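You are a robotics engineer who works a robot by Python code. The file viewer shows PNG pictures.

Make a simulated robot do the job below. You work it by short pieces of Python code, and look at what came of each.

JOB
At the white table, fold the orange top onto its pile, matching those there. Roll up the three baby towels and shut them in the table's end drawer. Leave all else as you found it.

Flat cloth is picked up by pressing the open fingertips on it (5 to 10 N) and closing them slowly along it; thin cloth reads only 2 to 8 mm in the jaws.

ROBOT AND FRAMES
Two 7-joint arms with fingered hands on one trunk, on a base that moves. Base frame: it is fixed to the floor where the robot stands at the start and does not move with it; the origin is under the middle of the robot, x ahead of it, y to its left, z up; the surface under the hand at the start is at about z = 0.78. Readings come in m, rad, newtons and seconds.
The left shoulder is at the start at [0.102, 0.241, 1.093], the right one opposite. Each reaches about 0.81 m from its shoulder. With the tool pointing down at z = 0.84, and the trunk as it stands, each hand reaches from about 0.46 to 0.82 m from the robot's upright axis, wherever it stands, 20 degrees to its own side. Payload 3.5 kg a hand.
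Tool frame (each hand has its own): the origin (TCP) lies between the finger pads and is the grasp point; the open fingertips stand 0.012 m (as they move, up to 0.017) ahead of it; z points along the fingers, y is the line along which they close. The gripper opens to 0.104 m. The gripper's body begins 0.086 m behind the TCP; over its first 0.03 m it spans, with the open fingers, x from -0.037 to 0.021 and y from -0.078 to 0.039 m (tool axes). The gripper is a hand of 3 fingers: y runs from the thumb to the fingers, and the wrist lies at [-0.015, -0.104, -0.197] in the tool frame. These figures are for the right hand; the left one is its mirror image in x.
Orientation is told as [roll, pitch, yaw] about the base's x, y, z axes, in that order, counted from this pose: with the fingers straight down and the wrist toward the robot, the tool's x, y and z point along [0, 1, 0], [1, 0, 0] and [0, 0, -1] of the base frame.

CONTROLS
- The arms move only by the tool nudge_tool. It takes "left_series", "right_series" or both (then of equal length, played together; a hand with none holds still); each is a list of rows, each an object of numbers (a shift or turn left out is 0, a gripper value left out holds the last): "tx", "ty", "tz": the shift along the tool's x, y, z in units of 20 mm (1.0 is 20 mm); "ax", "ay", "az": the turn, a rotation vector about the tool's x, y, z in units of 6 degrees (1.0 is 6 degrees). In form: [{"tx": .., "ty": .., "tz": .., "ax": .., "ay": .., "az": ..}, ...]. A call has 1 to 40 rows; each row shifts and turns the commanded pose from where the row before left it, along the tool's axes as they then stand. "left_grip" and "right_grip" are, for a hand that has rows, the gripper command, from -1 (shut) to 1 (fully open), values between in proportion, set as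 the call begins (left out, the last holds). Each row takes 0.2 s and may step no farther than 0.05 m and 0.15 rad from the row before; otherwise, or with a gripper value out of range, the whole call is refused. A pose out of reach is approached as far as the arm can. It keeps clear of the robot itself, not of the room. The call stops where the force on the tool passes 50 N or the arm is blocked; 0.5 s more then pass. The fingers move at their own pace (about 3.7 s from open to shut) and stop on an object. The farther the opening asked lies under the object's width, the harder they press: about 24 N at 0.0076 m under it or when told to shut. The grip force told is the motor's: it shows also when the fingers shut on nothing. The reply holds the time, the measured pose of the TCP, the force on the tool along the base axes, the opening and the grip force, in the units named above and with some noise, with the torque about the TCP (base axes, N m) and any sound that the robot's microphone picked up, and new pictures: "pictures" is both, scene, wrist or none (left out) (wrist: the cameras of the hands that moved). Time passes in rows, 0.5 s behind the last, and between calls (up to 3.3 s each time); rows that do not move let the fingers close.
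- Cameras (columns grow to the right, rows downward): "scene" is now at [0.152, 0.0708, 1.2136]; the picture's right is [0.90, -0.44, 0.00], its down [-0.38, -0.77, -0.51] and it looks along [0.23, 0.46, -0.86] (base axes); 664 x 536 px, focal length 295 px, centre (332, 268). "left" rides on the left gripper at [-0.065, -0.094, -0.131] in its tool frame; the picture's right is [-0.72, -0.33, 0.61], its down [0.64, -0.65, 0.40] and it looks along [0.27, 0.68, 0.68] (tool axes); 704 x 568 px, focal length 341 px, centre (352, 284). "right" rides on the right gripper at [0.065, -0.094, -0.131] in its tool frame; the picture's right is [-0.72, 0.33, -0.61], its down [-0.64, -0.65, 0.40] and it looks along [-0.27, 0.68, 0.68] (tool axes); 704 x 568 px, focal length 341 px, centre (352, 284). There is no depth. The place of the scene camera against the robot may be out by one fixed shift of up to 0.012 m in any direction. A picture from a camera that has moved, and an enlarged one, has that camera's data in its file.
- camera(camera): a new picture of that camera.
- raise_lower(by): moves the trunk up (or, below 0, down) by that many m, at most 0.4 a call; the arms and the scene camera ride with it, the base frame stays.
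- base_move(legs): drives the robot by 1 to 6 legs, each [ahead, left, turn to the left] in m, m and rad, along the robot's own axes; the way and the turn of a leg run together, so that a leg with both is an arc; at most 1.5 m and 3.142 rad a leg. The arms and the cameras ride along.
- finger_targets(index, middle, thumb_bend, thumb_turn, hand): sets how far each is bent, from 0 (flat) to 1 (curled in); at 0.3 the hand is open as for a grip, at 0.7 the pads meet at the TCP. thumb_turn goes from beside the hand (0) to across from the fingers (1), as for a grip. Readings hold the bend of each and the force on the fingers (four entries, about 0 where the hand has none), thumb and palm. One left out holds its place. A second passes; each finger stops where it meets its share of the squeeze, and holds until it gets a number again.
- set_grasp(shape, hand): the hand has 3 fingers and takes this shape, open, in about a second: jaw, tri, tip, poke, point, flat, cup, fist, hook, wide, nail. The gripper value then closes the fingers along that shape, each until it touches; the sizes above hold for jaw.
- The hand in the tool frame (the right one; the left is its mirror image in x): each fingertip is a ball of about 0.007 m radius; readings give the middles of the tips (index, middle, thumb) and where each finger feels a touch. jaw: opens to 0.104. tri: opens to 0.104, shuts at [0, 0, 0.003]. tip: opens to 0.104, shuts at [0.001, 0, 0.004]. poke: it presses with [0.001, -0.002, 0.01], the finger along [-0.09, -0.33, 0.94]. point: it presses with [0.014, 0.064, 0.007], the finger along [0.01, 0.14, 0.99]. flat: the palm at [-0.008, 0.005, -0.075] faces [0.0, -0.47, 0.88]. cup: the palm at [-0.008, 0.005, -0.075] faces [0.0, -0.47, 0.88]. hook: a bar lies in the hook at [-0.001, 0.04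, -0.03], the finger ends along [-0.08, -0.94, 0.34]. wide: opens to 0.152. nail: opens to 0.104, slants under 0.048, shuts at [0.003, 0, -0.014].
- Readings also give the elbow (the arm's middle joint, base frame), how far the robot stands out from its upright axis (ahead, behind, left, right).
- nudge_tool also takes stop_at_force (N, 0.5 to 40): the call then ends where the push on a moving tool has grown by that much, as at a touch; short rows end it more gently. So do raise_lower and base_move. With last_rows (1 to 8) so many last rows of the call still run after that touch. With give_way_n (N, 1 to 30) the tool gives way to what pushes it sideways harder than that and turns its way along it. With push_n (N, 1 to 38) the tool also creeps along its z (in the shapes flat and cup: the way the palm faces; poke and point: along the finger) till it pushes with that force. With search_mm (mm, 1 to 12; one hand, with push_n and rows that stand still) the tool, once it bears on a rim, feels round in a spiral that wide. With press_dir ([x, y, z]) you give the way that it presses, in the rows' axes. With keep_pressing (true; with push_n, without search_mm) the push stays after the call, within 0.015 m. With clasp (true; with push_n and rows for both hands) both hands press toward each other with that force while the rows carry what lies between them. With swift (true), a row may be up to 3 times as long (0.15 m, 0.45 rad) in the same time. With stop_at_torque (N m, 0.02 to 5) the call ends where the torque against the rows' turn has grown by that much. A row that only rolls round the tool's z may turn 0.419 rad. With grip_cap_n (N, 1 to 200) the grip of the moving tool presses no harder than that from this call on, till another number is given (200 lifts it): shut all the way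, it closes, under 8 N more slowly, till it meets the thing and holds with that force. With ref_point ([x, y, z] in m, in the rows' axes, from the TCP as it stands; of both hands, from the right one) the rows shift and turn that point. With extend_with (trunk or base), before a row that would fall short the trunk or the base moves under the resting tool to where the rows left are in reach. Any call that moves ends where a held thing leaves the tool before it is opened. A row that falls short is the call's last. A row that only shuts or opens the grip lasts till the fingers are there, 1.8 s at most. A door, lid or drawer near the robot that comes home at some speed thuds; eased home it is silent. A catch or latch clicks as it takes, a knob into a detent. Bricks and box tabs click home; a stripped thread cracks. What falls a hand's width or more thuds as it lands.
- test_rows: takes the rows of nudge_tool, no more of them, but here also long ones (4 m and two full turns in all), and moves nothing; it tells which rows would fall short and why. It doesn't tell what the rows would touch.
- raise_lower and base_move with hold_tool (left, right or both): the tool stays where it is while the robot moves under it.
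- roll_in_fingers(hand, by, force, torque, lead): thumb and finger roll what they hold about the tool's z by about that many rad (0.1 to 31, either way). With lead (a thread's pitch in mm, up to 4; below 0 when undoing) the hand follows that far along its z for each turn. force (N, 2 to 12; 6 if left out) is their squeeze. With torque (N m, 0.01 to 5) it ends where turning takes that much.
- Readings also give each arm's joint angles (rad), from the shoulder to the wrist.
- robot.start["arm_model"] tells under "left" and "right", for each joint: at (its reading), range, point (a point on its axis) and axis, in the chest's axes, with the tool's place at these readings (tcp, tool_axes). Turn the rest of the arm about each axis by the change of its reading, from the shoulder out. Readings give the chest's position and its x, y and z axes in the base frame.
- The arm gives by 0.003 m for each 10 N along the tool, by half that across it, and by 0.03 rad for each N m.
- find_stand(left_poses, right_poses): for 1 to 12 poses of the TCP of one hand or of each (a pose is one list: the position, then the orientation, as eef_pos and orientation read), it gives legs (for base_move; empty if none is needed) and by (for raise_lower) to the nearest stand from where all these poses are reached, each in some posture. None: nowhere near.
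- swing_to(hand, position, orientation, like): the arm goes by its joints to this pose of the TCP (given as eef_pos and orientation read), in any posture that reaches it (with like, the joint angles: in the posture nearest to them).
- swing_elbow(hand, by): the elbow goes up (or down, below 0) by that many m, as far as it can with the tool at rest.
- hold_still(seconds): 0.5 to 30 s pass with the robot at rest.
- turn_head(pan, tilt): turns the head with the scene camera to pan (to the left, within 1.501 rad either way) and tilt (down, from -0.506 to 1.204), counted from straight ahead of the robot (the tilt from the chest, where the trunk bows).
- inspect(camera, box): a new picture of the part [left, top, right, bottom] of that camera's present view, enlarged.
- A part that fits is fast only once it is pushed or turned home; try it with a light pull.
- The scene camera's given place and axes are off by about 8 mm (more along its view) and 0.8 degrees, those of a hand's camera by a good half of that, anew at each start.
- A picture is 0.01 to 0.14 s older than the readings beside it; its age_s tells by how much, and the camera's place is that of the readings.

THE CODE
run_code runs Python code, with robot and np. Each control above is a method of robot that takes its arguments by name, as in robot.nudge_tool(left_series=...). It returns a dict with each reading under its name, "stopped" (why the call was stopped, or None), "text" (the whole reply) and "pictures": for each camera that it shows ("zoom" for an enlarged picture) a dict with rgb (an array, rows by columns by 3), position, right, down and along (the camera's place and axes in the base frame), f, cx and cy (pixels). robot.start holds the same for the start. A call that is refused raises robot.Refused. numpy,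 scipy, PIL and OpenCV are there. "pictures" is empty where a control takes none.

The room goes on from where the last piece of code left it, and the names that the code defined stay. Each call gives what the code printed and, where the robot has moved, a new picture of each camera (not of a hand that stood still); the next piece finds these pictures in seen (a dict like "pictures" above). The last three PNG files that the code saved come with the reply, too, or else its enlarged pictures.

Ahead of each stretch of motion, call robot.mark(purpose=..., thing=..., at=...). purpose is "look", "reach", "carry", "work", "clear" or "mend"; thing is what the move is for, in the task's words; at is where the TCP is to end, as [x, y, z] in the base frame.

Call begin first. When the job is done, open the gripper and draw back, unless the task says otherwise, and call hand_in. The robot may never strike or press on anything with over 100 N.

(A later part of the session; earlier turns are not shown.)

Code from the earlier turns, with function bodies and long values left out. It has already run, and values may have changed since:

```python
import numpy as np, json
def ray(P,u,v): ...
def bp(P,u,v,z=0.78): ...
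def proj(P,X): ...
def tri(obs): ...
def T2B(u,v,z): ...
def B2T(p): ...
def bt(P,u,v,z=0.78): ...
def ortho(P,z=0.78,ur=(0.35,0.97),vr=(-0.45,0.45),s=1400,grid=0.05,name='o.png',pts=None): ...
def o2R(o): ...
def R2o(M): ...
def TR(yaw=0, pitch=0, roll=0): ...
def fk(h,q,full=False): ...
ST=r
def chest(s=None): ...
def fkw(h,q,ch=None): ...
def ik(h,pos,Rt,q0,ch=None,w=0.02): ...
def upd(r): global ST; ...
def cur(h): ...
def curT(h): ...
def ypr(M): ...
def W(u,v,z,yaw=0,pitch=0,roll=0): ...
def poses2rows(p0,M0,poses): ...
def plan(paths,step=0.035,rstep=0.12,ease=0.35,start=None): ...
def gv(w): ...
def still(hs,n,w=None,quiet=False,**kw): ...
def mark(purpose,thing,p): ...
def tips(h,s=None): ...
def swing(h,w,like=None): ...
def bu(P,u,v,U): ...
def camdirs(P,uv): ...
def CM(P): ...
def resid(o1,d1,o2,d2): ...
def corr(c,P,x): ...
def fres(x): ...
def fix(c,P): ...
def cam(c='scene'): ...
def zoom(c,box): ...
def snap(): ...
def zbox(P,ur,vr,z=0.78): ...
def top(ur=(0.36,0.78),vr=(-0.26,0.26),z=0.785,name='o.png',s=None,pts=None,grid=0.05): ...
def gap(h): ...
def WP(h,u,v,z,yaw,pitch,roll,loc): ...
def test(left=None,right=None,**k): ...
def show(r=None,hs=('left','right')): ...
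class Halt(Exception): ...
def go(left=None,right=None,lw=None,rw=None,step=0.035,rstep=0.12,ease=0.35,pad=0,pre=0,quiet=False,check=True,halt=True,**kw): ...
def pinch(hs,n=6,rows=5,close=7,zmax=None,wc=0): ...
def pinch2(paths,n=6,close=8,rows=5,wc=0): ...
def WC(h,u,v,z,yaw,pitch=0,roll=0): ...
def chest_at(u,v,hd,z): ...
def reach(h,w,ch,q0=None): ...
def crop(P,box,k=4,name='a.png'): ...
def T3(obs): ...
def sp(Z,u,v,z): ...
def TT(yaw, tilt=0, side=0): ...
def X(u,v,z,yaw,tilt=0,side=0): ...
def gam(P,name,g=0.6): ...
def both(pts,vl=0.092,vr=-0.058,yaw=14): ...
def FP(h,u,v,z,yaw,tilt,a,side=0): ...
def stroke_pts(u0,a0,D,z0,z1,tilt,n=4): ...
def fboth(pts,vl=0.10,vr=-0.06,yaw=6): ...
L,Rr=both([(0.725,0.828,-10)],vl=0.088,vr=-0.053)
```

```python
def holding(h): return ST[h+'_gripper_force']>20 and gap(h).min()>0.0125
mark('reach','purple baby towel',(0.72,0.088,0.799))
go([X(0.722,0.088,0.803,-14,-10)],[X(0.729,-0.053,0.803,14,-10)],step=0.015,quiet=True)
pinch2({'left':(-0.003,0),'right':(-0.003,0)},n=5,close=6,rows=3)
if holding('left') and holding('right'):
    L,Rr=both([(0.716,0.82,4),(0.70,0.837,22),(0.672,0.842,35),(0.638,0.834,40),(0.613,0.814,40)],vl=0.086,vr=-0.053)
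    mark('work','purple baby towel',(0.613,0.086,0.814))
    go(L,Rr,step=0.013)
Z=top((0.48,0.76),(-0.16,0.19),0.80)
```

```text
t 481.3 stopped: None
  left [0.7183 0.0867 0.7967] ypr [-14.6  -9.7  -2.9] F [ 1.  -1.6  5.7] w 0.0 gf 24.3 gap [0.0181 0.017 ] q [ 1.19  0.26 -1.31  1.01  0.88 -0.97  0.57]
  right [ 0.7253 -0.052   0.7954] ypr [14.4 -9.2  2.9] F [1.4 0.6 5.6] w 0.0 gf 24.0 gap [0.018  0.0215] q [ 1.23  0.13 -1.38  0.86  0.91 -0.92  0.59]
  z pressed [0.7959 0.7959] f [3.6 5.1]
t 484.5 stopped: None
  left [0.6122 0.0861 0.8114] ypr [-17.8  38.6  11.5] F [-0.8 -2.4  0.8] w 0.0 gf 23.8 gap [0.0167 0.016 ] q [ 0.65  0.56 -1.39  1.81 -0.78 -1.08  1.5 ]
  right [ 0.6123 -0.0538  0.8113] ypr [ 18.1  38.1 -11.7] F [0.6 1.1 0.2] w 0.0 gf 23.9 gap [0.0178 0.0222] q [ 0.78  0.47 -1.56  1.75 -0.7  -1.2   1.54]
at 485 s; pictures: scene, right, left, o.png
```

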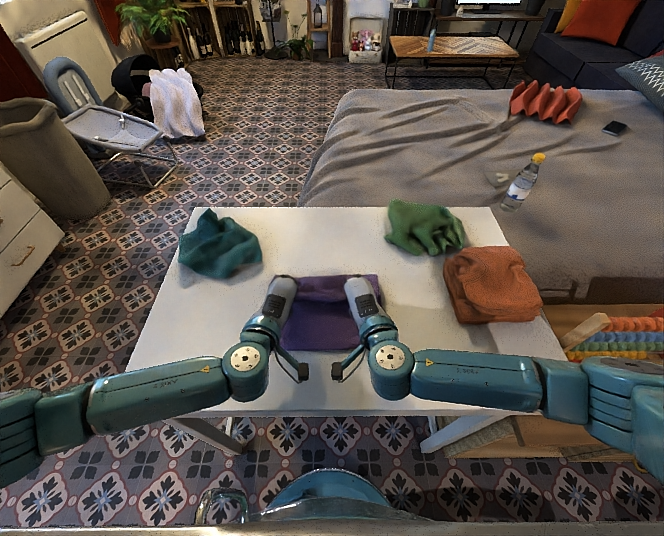

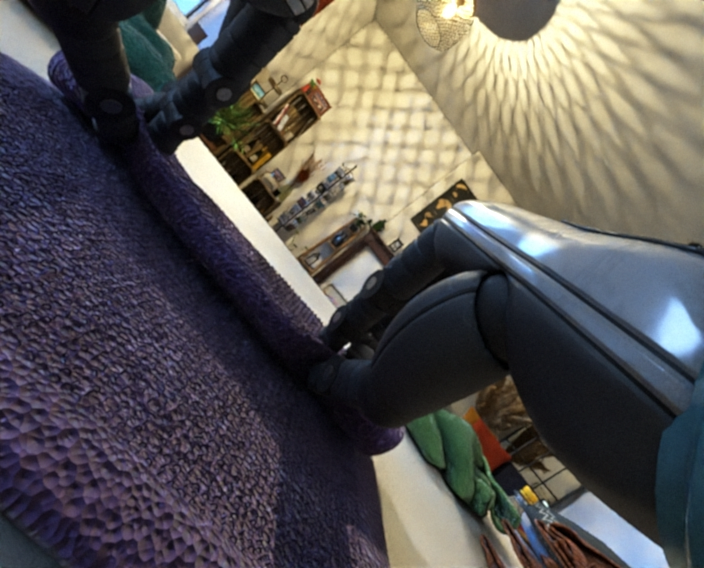

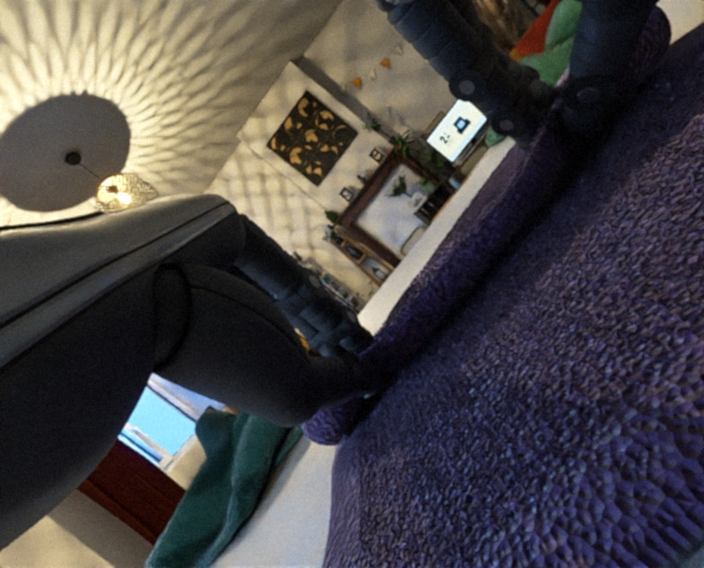

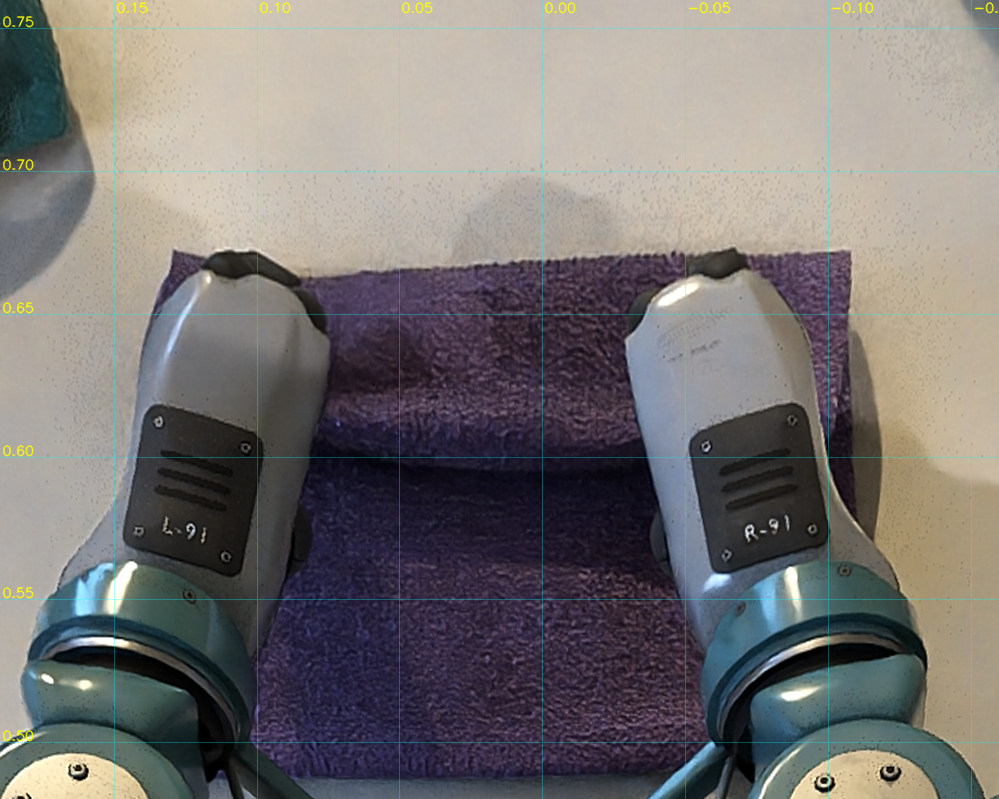

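```python
SG={'left':-1,'right':1}
def g1(h,wps,**k): return go(wps if h=='left' else None,wps if h=='right' else None,**k)
def over(h,un,uf,v,zh=0.84,w=0.036):
    # let go of the near side at un and hover over the far side at uf
    y=14*SG[h];mark('reach',THING,(uf,v,zh-0.008))
    still([h],4,w=w,quiet=True)
    g1(h,[X(un-0.005,v,zh-0.008,y,35),X((un+uf)/2-0.005,v,zh+0.004,y,14),X(uf,v,zh-0.006,y,-10)],step=0.02,halt=False)
def take(h,u,v,z=0.805,n=5):
    y=14*SG[h];mark('reach',THING,(u,v,0.797))
    g1(h,[X(u,v,z,y,-10)],step=0.015,quiet=True)
    pinch2({h:(-0.003,0)},n=n,close=6,rows=3)
THING='purple baby towel'
over('right',0.612,0.662,-0.053)
Z=top((0.48,0.76),(-0.16,0.19),0.80)
```

```text
t 488.7 stopped: None
  right [ 0.6611 -0.0529  0.8345] ypr [14.5 -9.4  2.4] F [-0.9  0.3 -0.1] w 0.0364 gf 0.1 gap [0.0514 0.0527] q [ 1.17  0.33 -1.31  1.4   0.75 -1.19  0.83]
at 489 s; pictures: scene, right, o.png
```

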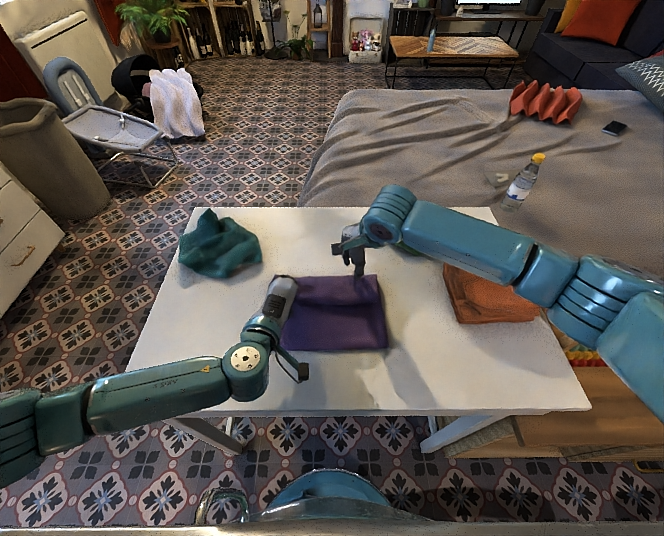

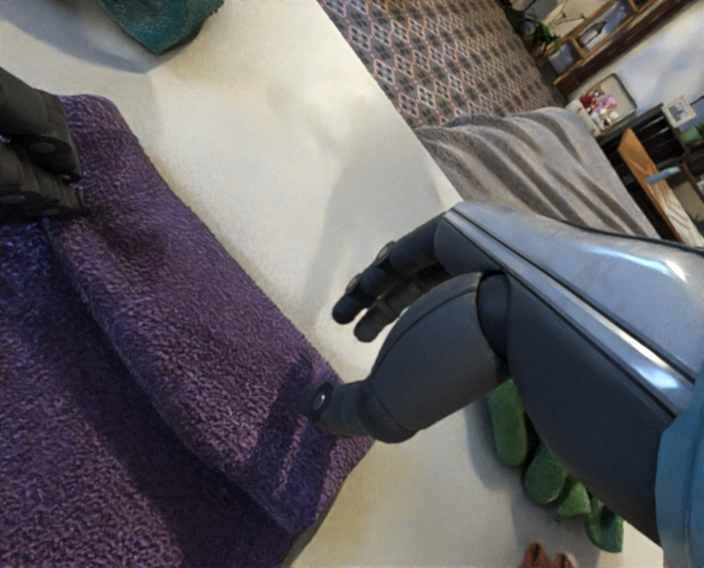

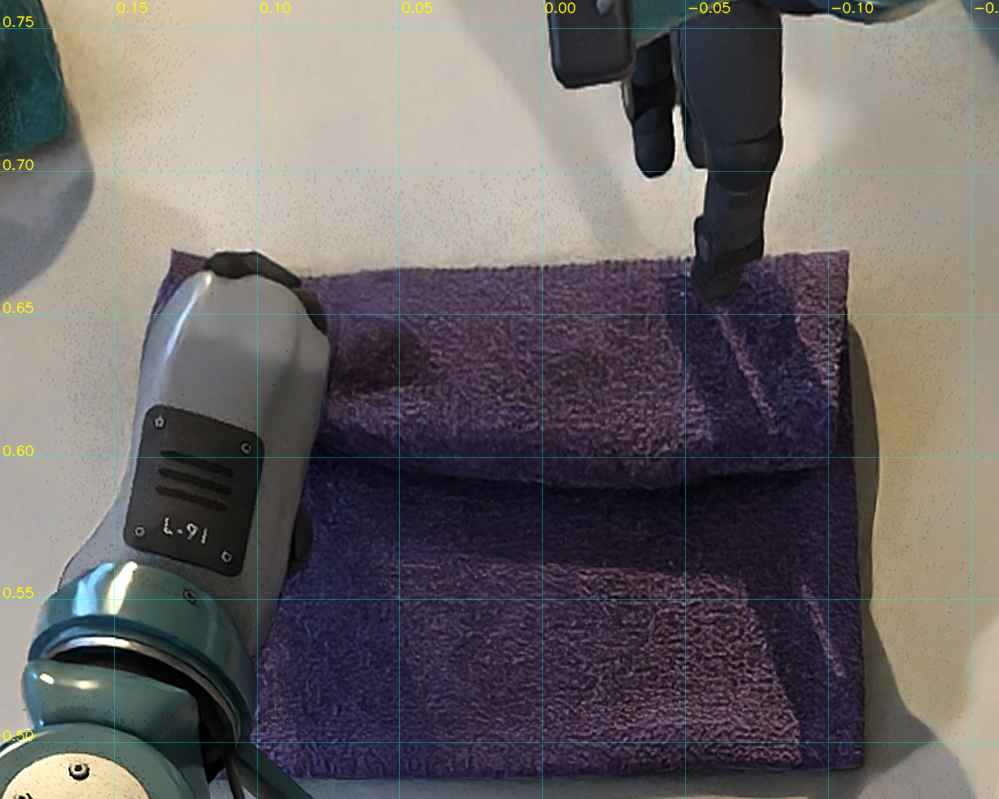

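```python
mark('mend',THING,(0.53,0.09,0.80))
still(['left'],4,w=0.033,quiet=True)
go([X(0.60,0.086,0.83,-14,34),X(0.56,0.087,0.838,-14,14),X(0.528,0.087,0.818,-14,0)],[X(0.63,-0.056,0.845,14,-7),X(0.57,-0.06,0.842,14,-3),X(0.53,-0.063,0.818,14,0)],step=0.025,halt=False,rw=0.033)
Z=top((0.44,0.72),(-0.16,0.19),0.787)
```

```text
t 492.2 stopped: None
  left [0.5275 0.0875 0.818 ] ypr [-14.1  -0.2   0.1] F [-0.7 -1.   0.6] w 0.0343 gf 0.1 gap [0.0495 0.0509] q [ 0.8   0.62 -1.27  2.1   0.26 -1.37  1.1 ]
  right [ 0.5298 -0.0622  0.8189] ypr [13.6 -0.5  0.1] F [0.4 0.5 0.2] w 0.032 gf 0.1 gap [0.0495 0.05  ] q [ 0.97  0.55 -1.45  2.04  0.3  -1.38  1.26]
at 492 s; pictures: scene, right, left, o.png
```

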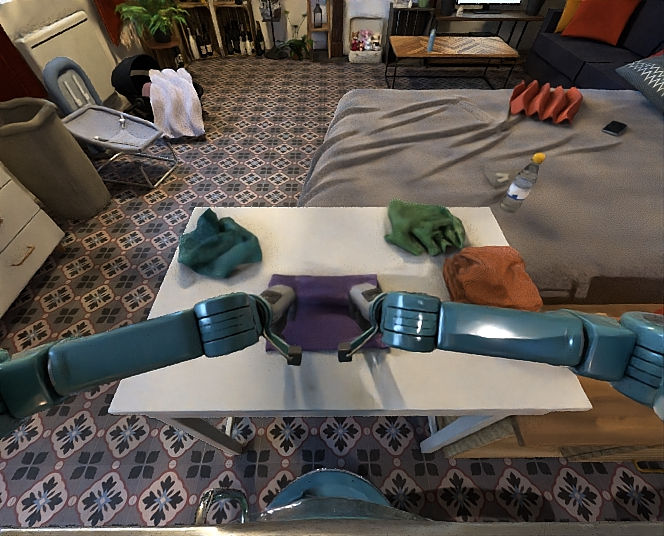

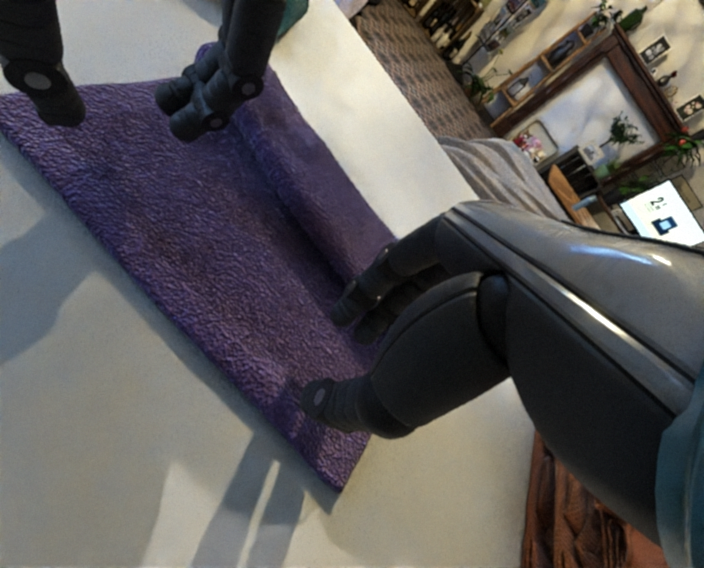

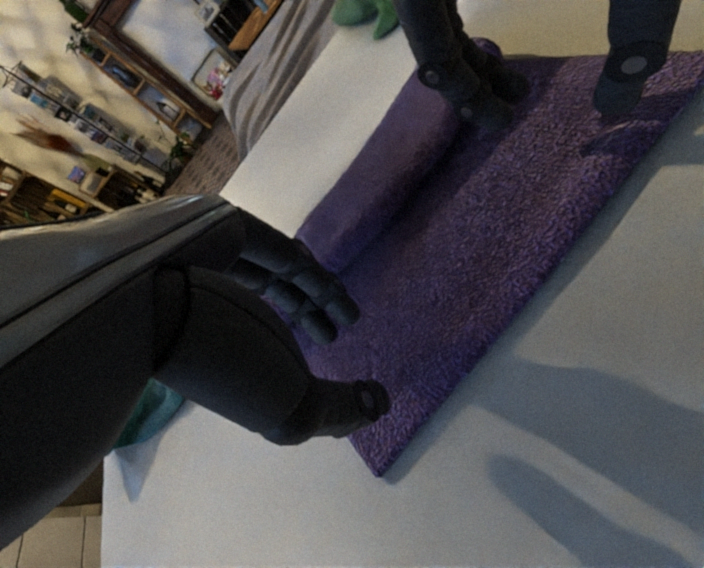

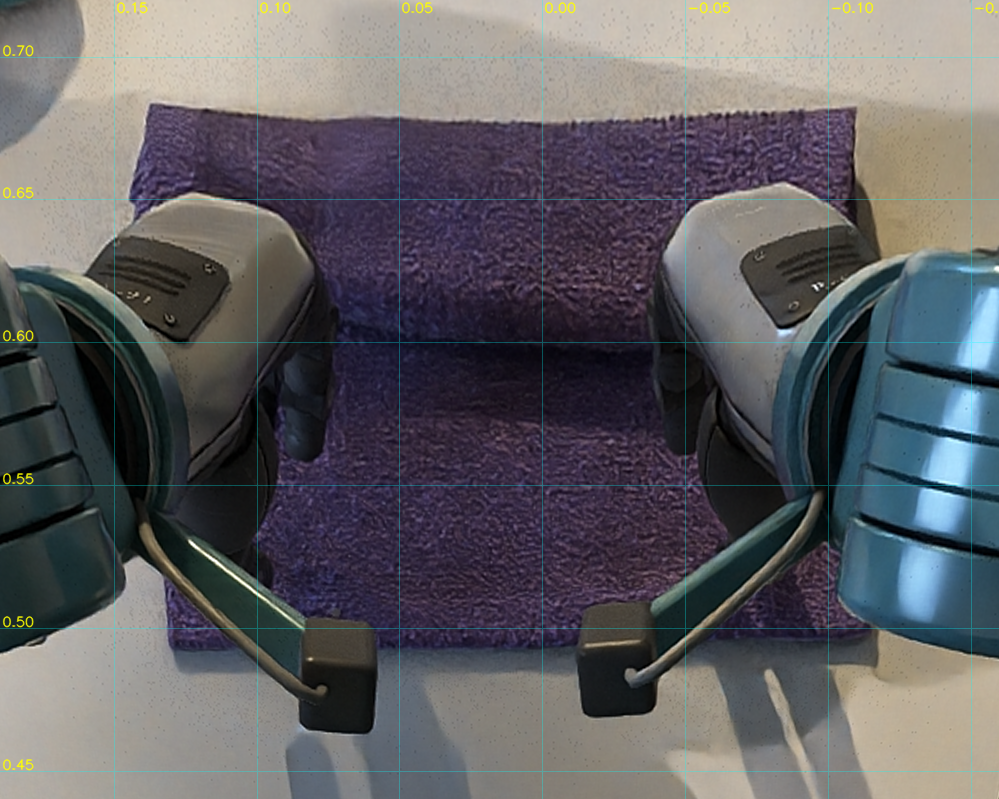

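```python
mark('mend',THING,(0.532,0.081,0.794))
go([X(0.532,0.081,0.808,-14,0),X(0.532,0.081,0.798,-14,0)],[X(0.534,-0.066,0.808,14,0),X(0.534,-0.066,0.798,14,0)],step=0.015,quiet=True)
pinch2({'left':(0,0),'right':(0,0)},n=5,close=6,rows=4)
if holding('left') and holding('right'):
    mark('work',THING,(0.445,0.088,1.14))
    go([X(0.535,0.082,0.86,-14,0),X(0.54,0.086,1.05,-14,-4),X(0.505,0.088,1.145,-14,-9),X(0.445,0.088,1.14,-14,-13)],[X(0.536,-0.065,0.86,14,0),X(0.54,-0.061,1.05,14,-4),X(0.505,-0.059,1.145,14,-9),X(0.445,-0.059,1.14,14,-13)],step=0.028)
```

```text
t 497.8 stopped: None
  left [0.5321 0.0796 0.7943] ypr [-14.2   0.2  -0.2] F [-0.4 -3.2  5.6] w 0.0 gf 24.0 gap [0.0167 0.0184] q [ 0.77  0.59 -1.28  2.01  0.21 -1.3   1.11]
  right [ 0.5343 -0.0658  0.7951] ypr [14.2  0.1 -0. ] F [-0.5  0.3  5.8] w 0.0 gf 24.2 gap [0.0128 0.0147] q [ 0.93  0.55 -1.47  1.98  0.25 -1.3   1.25]
  z pressed [0.7946 0.7947] f [4.9 5. ]
t 501.7 stopped: None
  left [0.446  0.0871 1.1366] ypr [-14.  -12.6  -2.8] F [-0.  -2.4  0.7] w 0.0 gf 23.8 gap [0.0149 0.018 ] q [ 1.93  0.62 -1.21  2.3   1.63 -1.72  1.46]
  right [ 0.4443 -0.0592  1.1368] ypr [ 14.2 -12.3   3.1] F [-0.   1.9 -0.3] w 0.0 gf 23.8 gap [0.0135 0.0168] q [ 1.94  0.51 -1.22  2.26  1.6  -1.73  1.52]
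at 502 s; pictures: scene, right, left
```

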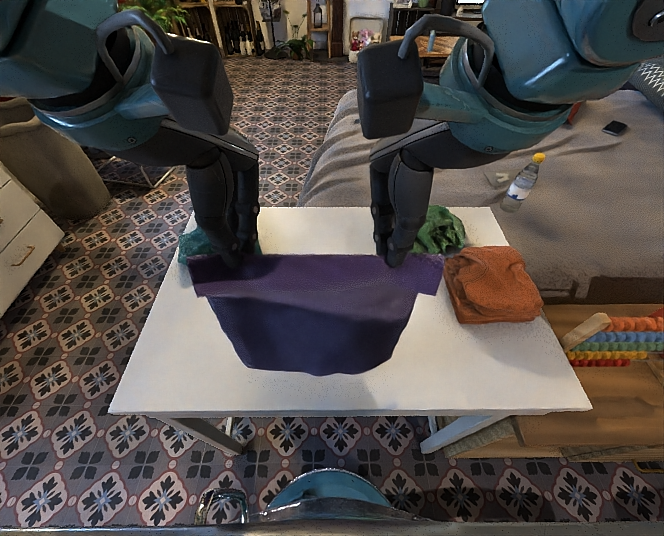

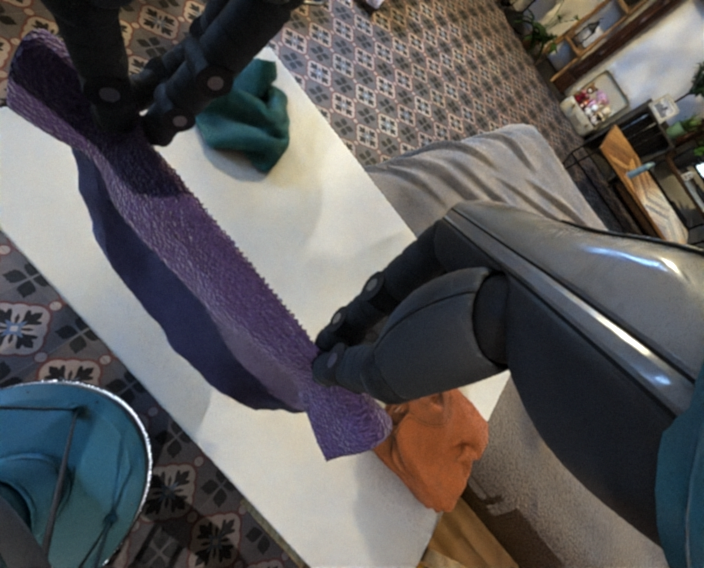

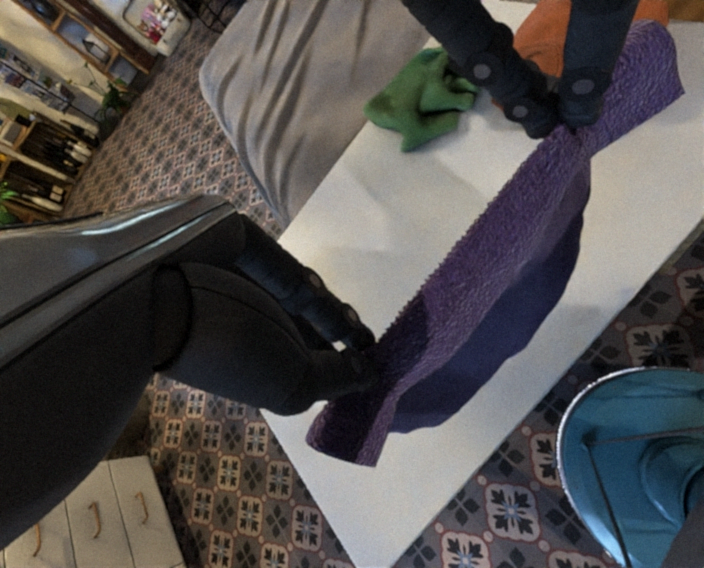

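```python
L,Rr=both([(0.452,1.108,-12),(0.50,1.072,-9),(0.585,1.005,2),(0.70,0.895,20),(0.778,0.834,35)],vl=0.087,vr=-0.057)
mark('work',THING,(0.778,0.087,0.834))
go(L,Rr,step=0.022)
Z=top((0.42,0.86),(-0.20,0.24),0.79)
```

```text
t 508.2 stopped: None
  left [0.7767 0.0862 0.8328] ypr [-16.8  33.4   9.4] F [-0.9 -1.3  0.6] w 0.0 gf 24.1 gap [0.0146 0.0172] q [ 1.16  0.37 -1.62  1.25 -0.33 -0.77  1.64]
  right [ 0.777  -0.0553  0.8338] ypr [17.2 33.6 -9.6] F [ 0.5  0.2 -0.2] w 0.0 gf 24.0 gap [0.0121 0.0172] q [ 1.2   0.28 -1.7   1.19 -0.3  -0.81  1.68]
at 508 s; pictures: scene, right, left, o.png
```

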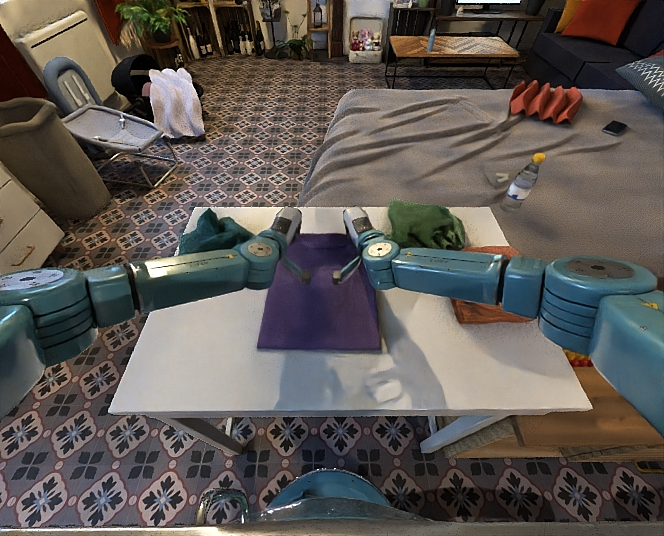

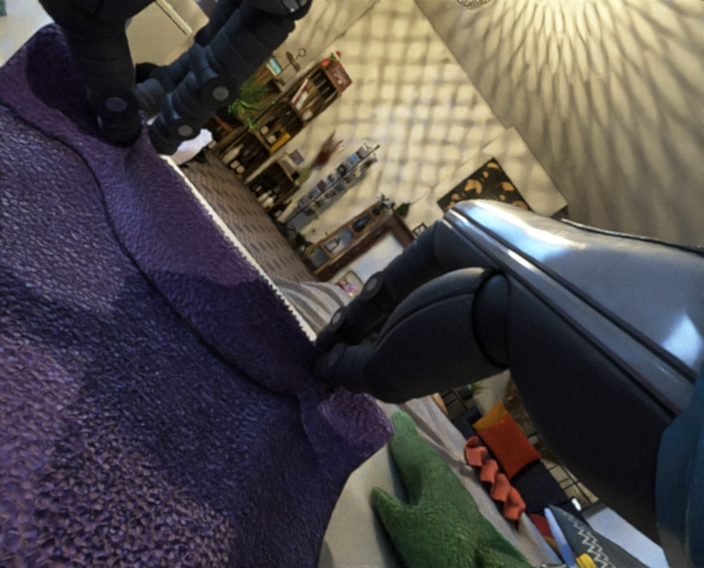

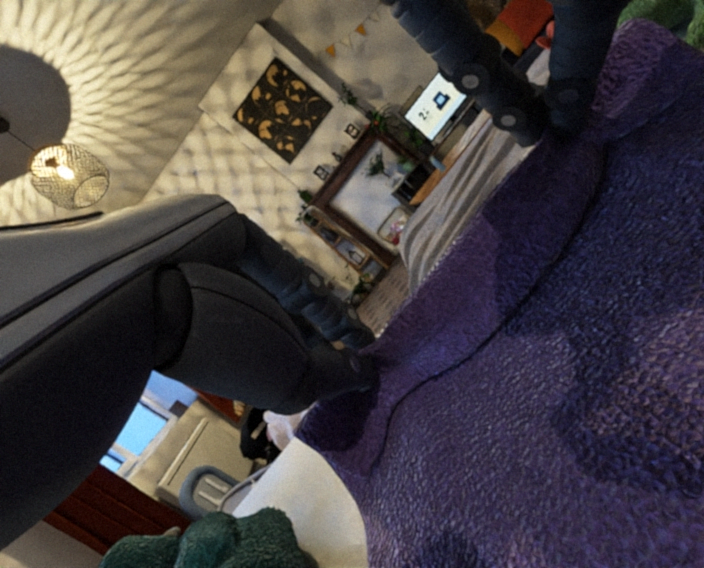

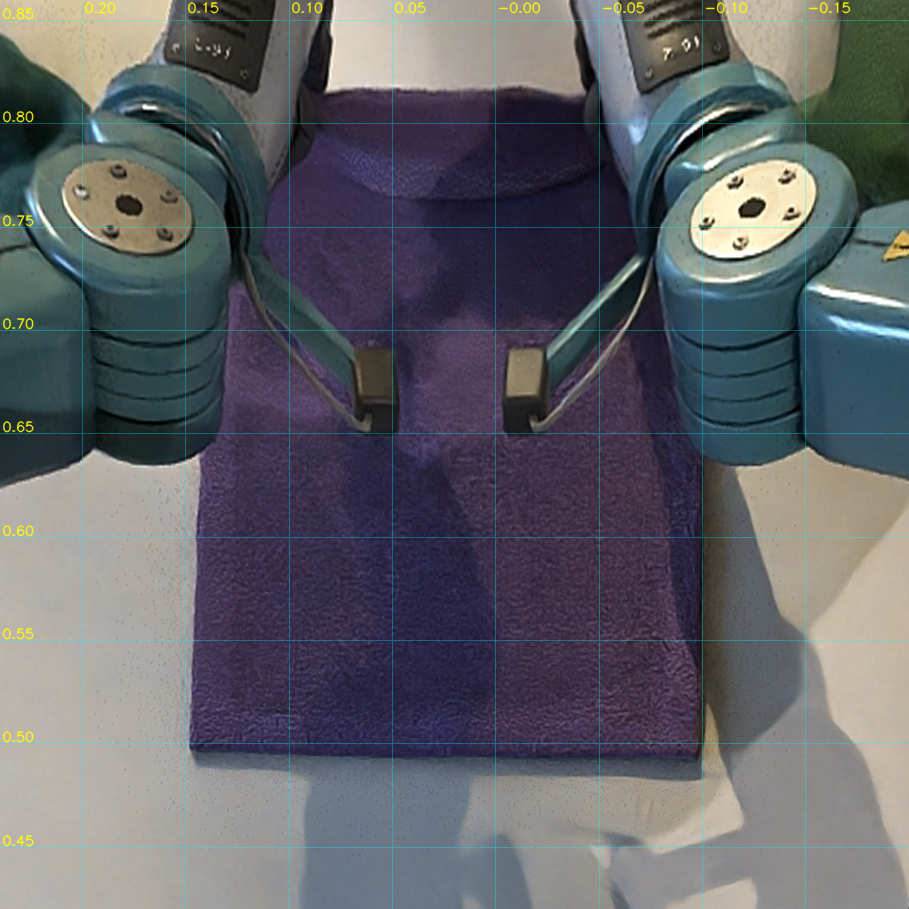

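```python
L,Rr=both([(0.768,0.829,39),(0.749,0.825,40),(0.728,0.818,40),(0.712,0.807,40)],vl=0.087,vr=-0.056)
mark('work',THING,(0.712,0.087,0.807))
go(L,Rr,step=0.011)
im0=ortho(zoom('scene',zbox(cam('scene'),(0.62,0.82),(-0.16,0.19),0.80)),z=0.80,ur=(0.62,0.82),vr=(-0.16,0.19),s=2800,name='a.png')
over('right',0.712,0.748,-0.055,zh=0.833,w=0.032)
Z=top((0.62,0.82),(-0.16,0.19),0.80)
```

```text
t 510.2 stopped: None
  left [0.7124 0.0874 0.8071] ypr [-17.9  38.7  11.5] F [-0.3 -1.7  0.5] w 0.0 gf 23.8 gap [0.016  0.0172] q [ 1.    0.45 -1.64  1.44 -0.61 -0.96  1.75]
  right [ 0.7121 -0.0563  0.8066] ypr [ 18.   38.5 -11.7] F [ 0.8 -0.2  0.6] w 0.0 gf 24.1 gap [0.0136 0.0152] q [ 1.06  0.35 -1.73  1.39 -0.55 -1.02  1.78]
t 514.0 stopped: None
  right [ 0.7475 -0.055   0.8254] ypr [14.3 -9.8  2.6] F [ 0.2 -0.1  0. ] w 0.0354 gf 0.0 gap [0.0487 0.0488] q [ 1.4   0.09 -1.63  0.74  1.23 -0.86  0.55]
at 514 s; pictures: scene, right, left, a.png, o.png
```

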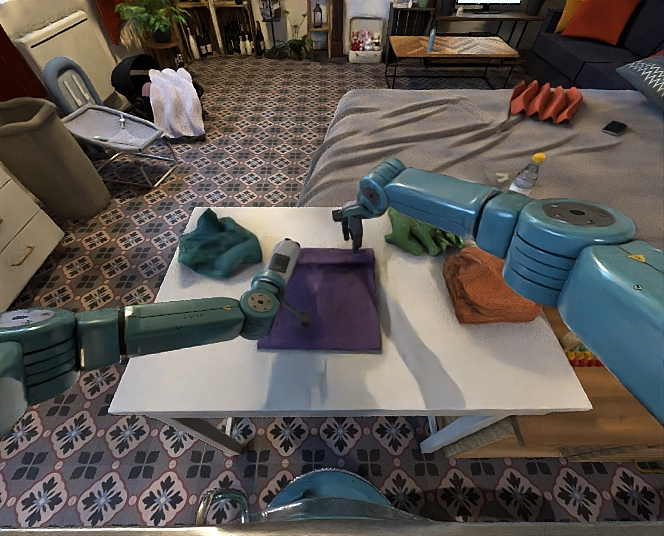

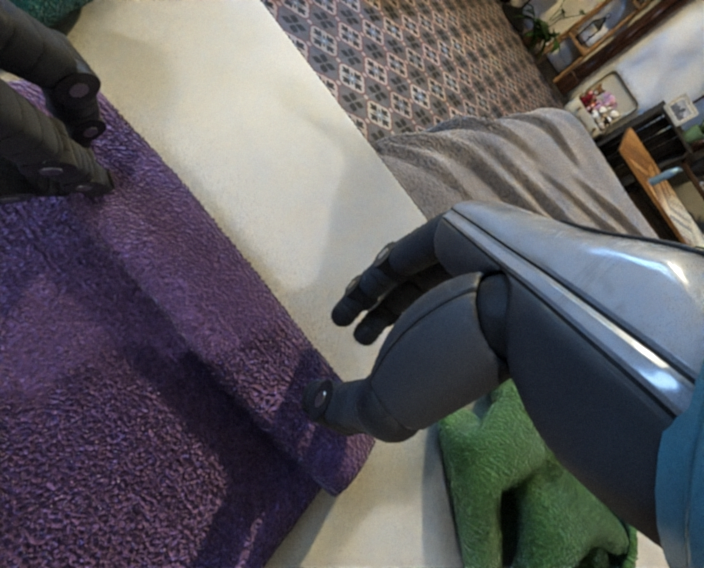

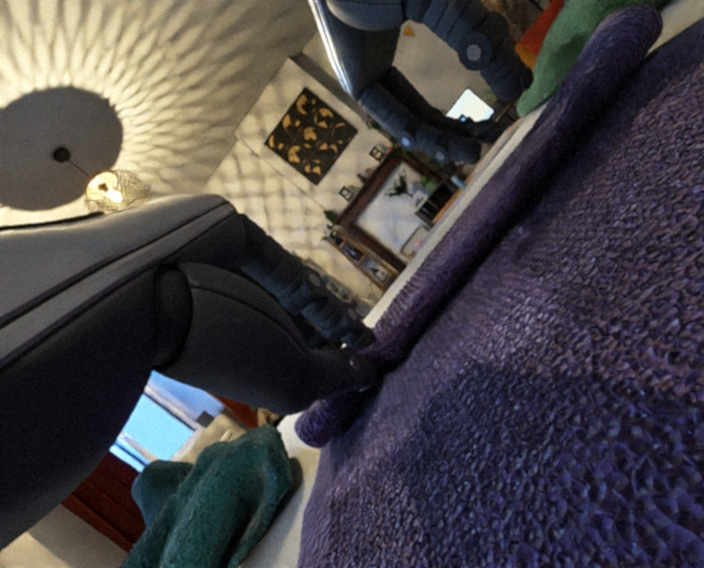

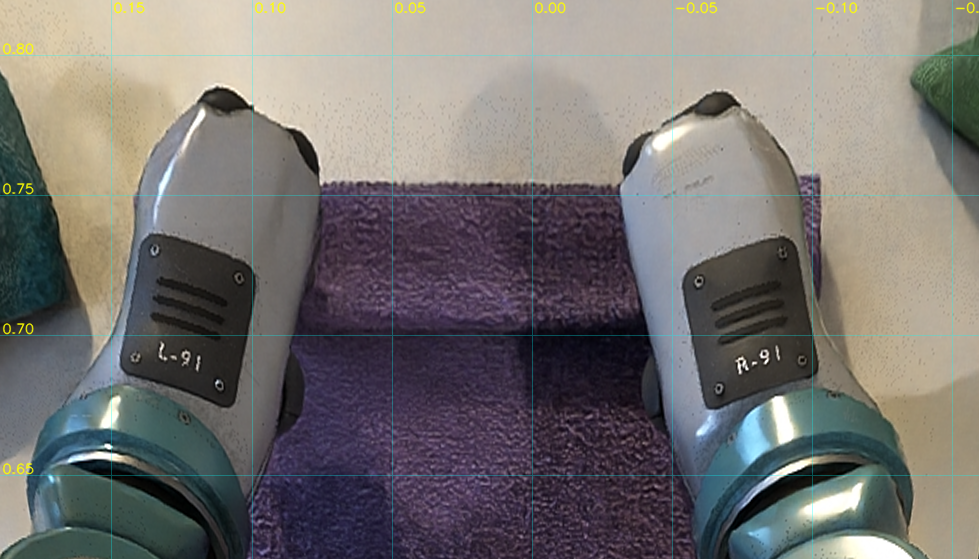

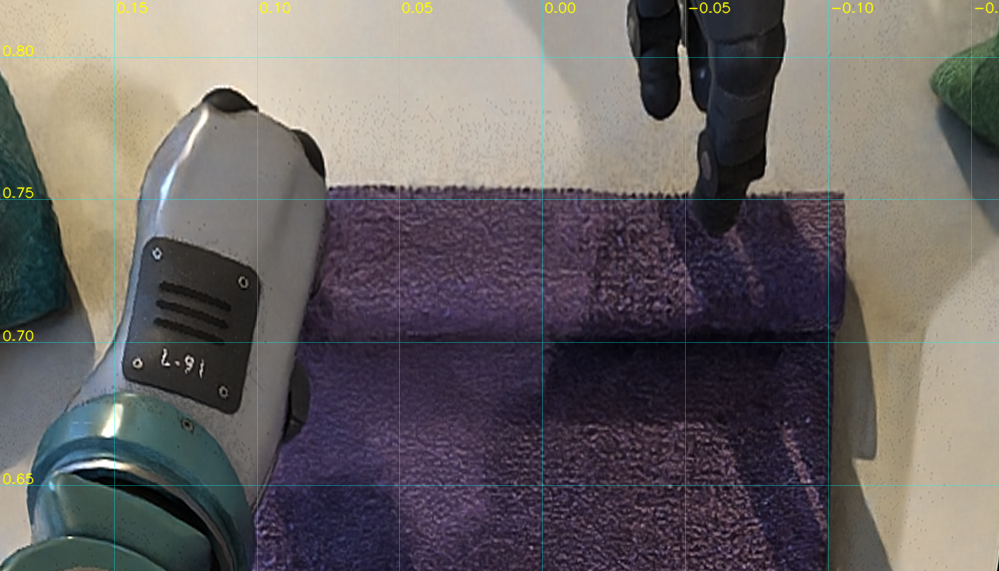

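```python
def flip(travel,zap,zend,vl,vr):
    assert holding('left') and holding('right'),'not holding'
    u0=(curT('left')[0]+curT('right')[0])/2;u1=u0-travel
    P=[(0.04,0.80+0.55*(zap-0.80),4),(0.22,zap-0.002,23),(0.52,zap,35),(0.80,(zap+zend)/2+0.003,40),(1.0,zend,40)]
    L=[X(curT('left')[0]+(u1-curT('left')[0])*f,vl,z,-14,t) for f,z,t in P]
    Rr=[X(curT('right')[0]+(u1-curT('right')[0])*f,vr,z,14,t) for f,z,t in P]
    mark('work',THING,(u1,vl,zend));go(L,Rr,step=0.012);return u1
take('right',0.748,-0.055,z=0.803)
over('left',0.712,0.749,0.087,zh=0.833,w=0.032)
take('left',0.749,0.087,z=0.803)
u1=flip(0.077,0.829,0.811,0.085,-0.054)
Z=top((0.58,0.78),(-0.16,0.19),0.80)
```

```text
t 520.2 stopped: None
  right [ 0.7438 -0.0549  0.7962] ypr [14.3 -9.5  2.5] F [1.2 0.3 4.8] w 0.0 gf 23.9 gap [0.0162 0.0174] q [ 1.35  0.06 -1.62  0.66  1.2  -0.8   0.52]
  z pressed [0.7955] f [4.2]
t 524.0 stopped: None
  left [0.7487 0.0874 0.8265] ypr [-14.5  -9.8  -2.4] F [-0.3 -1.   0.8] w 0.0316 gf 0.1 gap [0.0482 0.049 ] q [ 1.41  0.19 -1.64  0.83  1.24 -0.85  0.53]
t 530.3 stopped: None
  left [0.745  0.0862 0.7956] ypr [-13.9  -9.6  -2.5] F [ 1.  -0.1  6.3] w 0.0 gf 24.3 gap [0.0158 0.019 ] q [ 1.35  0.16 -1.63  0.75  1.21 -0.79  0.52]
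  z pressed [0.7955] f [3.5]
t 533.1 stopped: None
  left [0.6661 0.0856 0.8081] ypr [-18.2  38.5  11.7] F [-0.6 -1.6  0.8] w 0.0 gf 24.4 gap [0.0163 0.0165] q [ 0.97  0.51 -1.68  1.63 -0.62 -1.1   1.72]
  right [ 0.6666 -0.0547  0.8088] ypr [ 18.   38.7 -11.5] F [1.1 0.  0.4] w 0.0 gf 24.1 gap [0.0161 0.0166] q [ 1.04  0.4  -1.78  1.57 -0.57 -1.17  1.75]
at 533 s; pictures: scene, right, left, o.png
```

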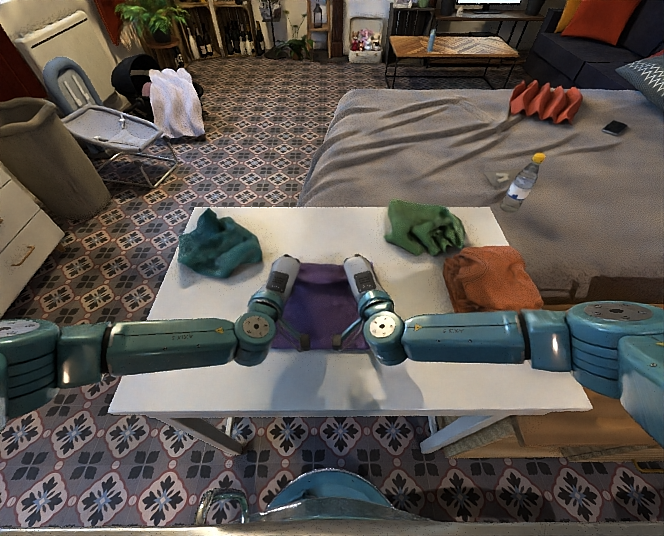

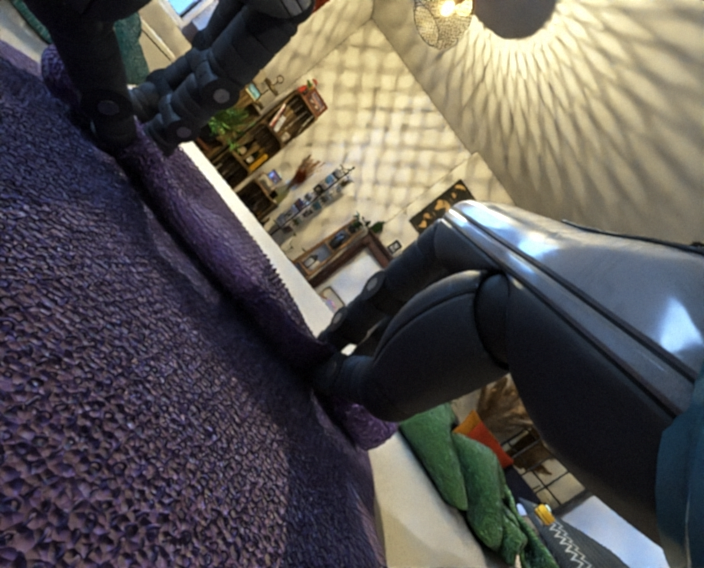

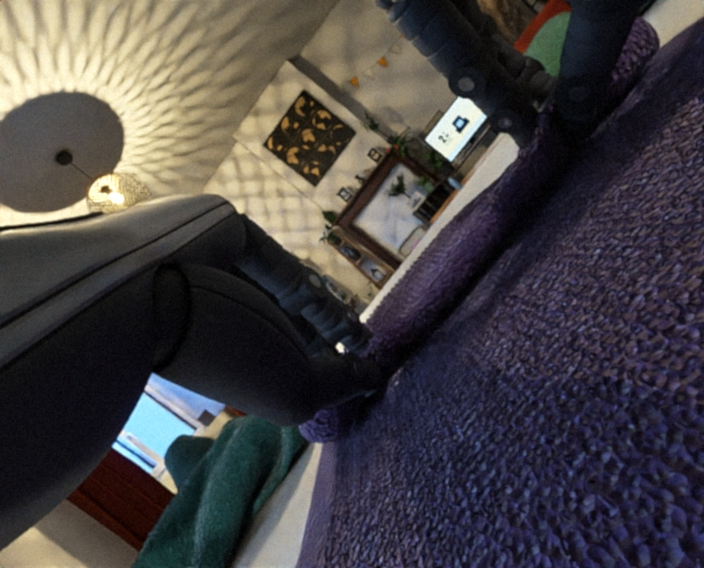

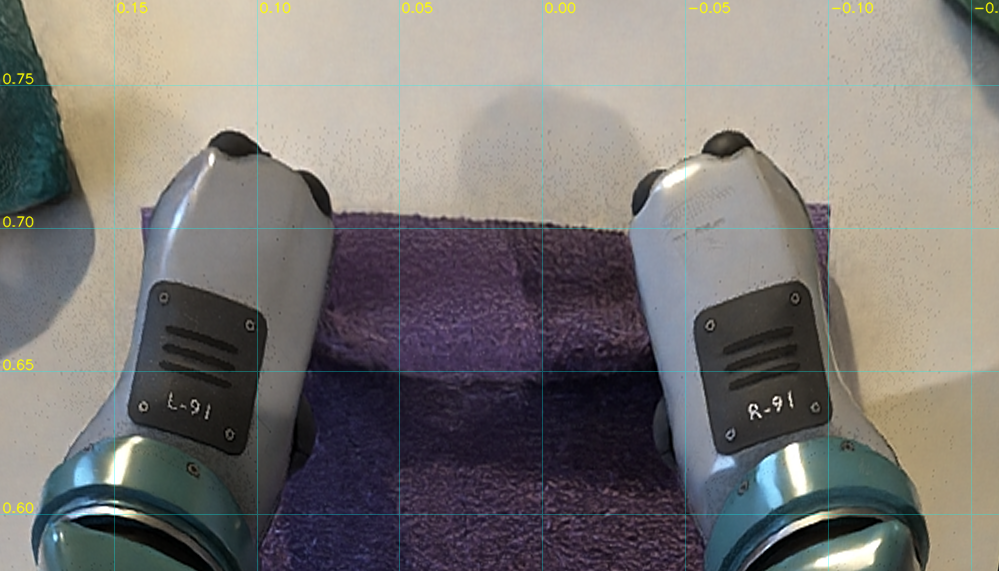

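```python
over('right',0.667,0.698,-0.054,zh=0.84,w=0.035)
Z=top((0.56,0.76),(-0.16,0.19),0.80)
```

```text
t 537.2 stopped: None
  right [ 0.6979 -0.0535  0.8329] ypr [ 14.5 -10.    2.4] F [ 0.   0.3 -0.3] w 0.034 gf 0.0 gap [0.051  0.0524] q [ 1.39  0.27 -1.62  1.17  1.02 -0.97  0.83]
at 537 s; pictures: scene, right, o.png
```

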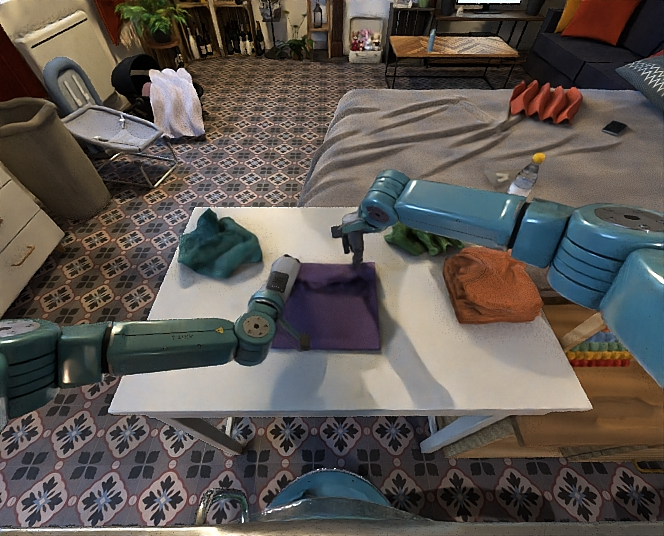

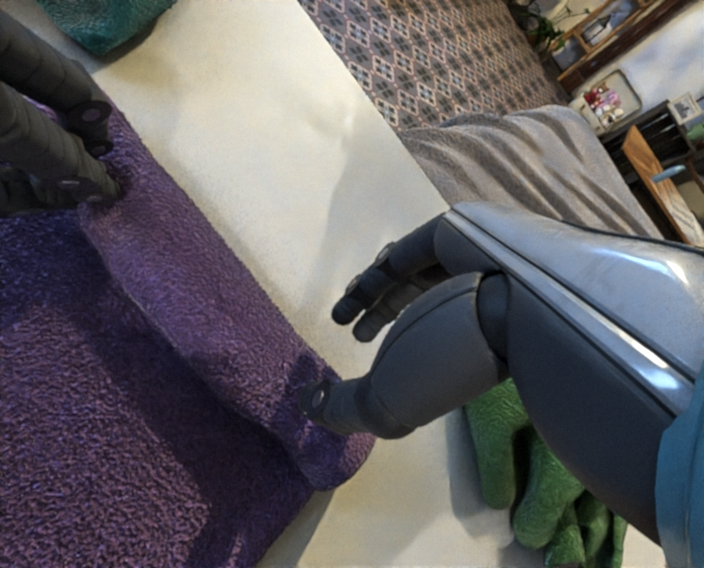

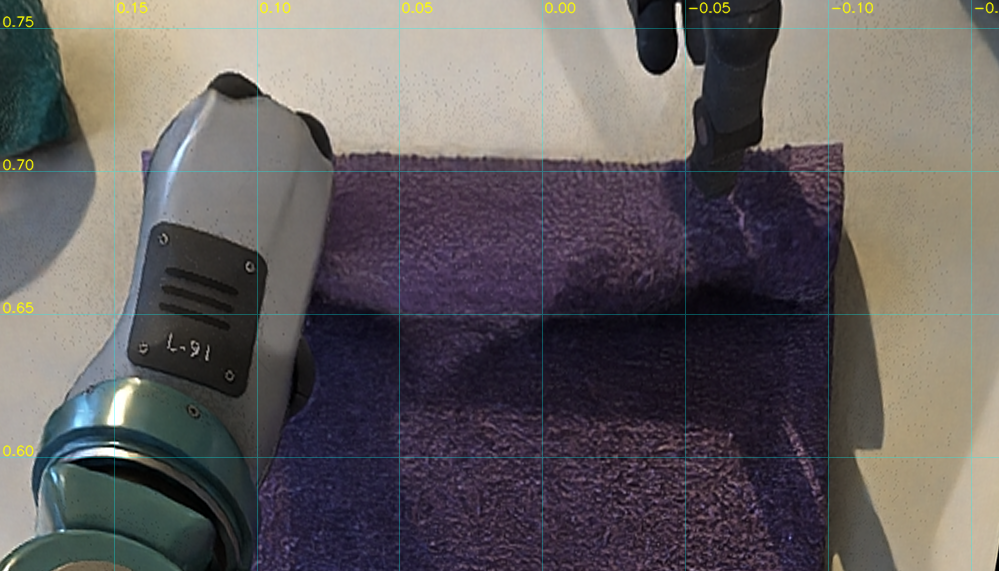

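```python
take('right',0.699,-0.054,z=0.805)
over('left',0.667,0.701,0.085,zh=0.84,w=0.035)
take('left',0.701,0.085,z=0.805)
u1=flip(0.082,0.834,0.814,0.084,-0.053)
Z=top((0.48,0.72),(-0.16,0.19),0.80)
```

```text
t 544.0 stopped: None
  right [ 0.6958 -0.0546  0.7983] ypr [13.8 -9.4  2.2] F [ 1.4 -0.4  5. ] w 0.0 gf 24.1 gap [0.0147 0.0183] q [ 1.32  0.24 -1.62  1.11  0.96 -0.91  0.85]
  z pressed [0.7968] f [3.9]
t 548.0 stopped: None
  left [0.7012 0.0847 0.8335] ypr [-14.3  -9.9  -2.6] F [-0.5 -0.8  0.7] w 0.0343 gf 0.1 gap [0.0498 0.0519] q [ 1.38  0.36 -1.6   1.22  1.03 -0.95  0.79]
t 555.6 stopped: None
  left [0.6972 0.0844 0.7968] ypr [-14.3  -9.3  -2.4] F [ 1.7 -1.3  7.2] w 0.0 gf 24.1 gap [0.0193 0.02  ] q [ 1.31  0.33 -1.61  1.16  0.97 -0.88  0.8 ]
  z pressed [0.7957] f [4.5]
t 558.4 stopped: None
  left [0.6133 0.0853 0.811 ] ypr [-17.7  38.6  11.1] F [-0.1 -1.5  1.2] w 0.0 gf 24.6 gap [0.0211 0.0208] q [ 0.9   0.57 -1.7   1.8  -0.68 -1.22  1.68]
  right [ 0.6133 -0.0531  0.8122] ypr [ 17.9  38.7 -11.1] F [ 1.3  0.2 -0.1] w 0.0 gf 24.5 gap [0.0143 0.0175] q [ 0.97  0.45 -1.8   1.75 -0.62 -1.3   1.71]
at 558 s; pictures: scene, right, left, o.png
```

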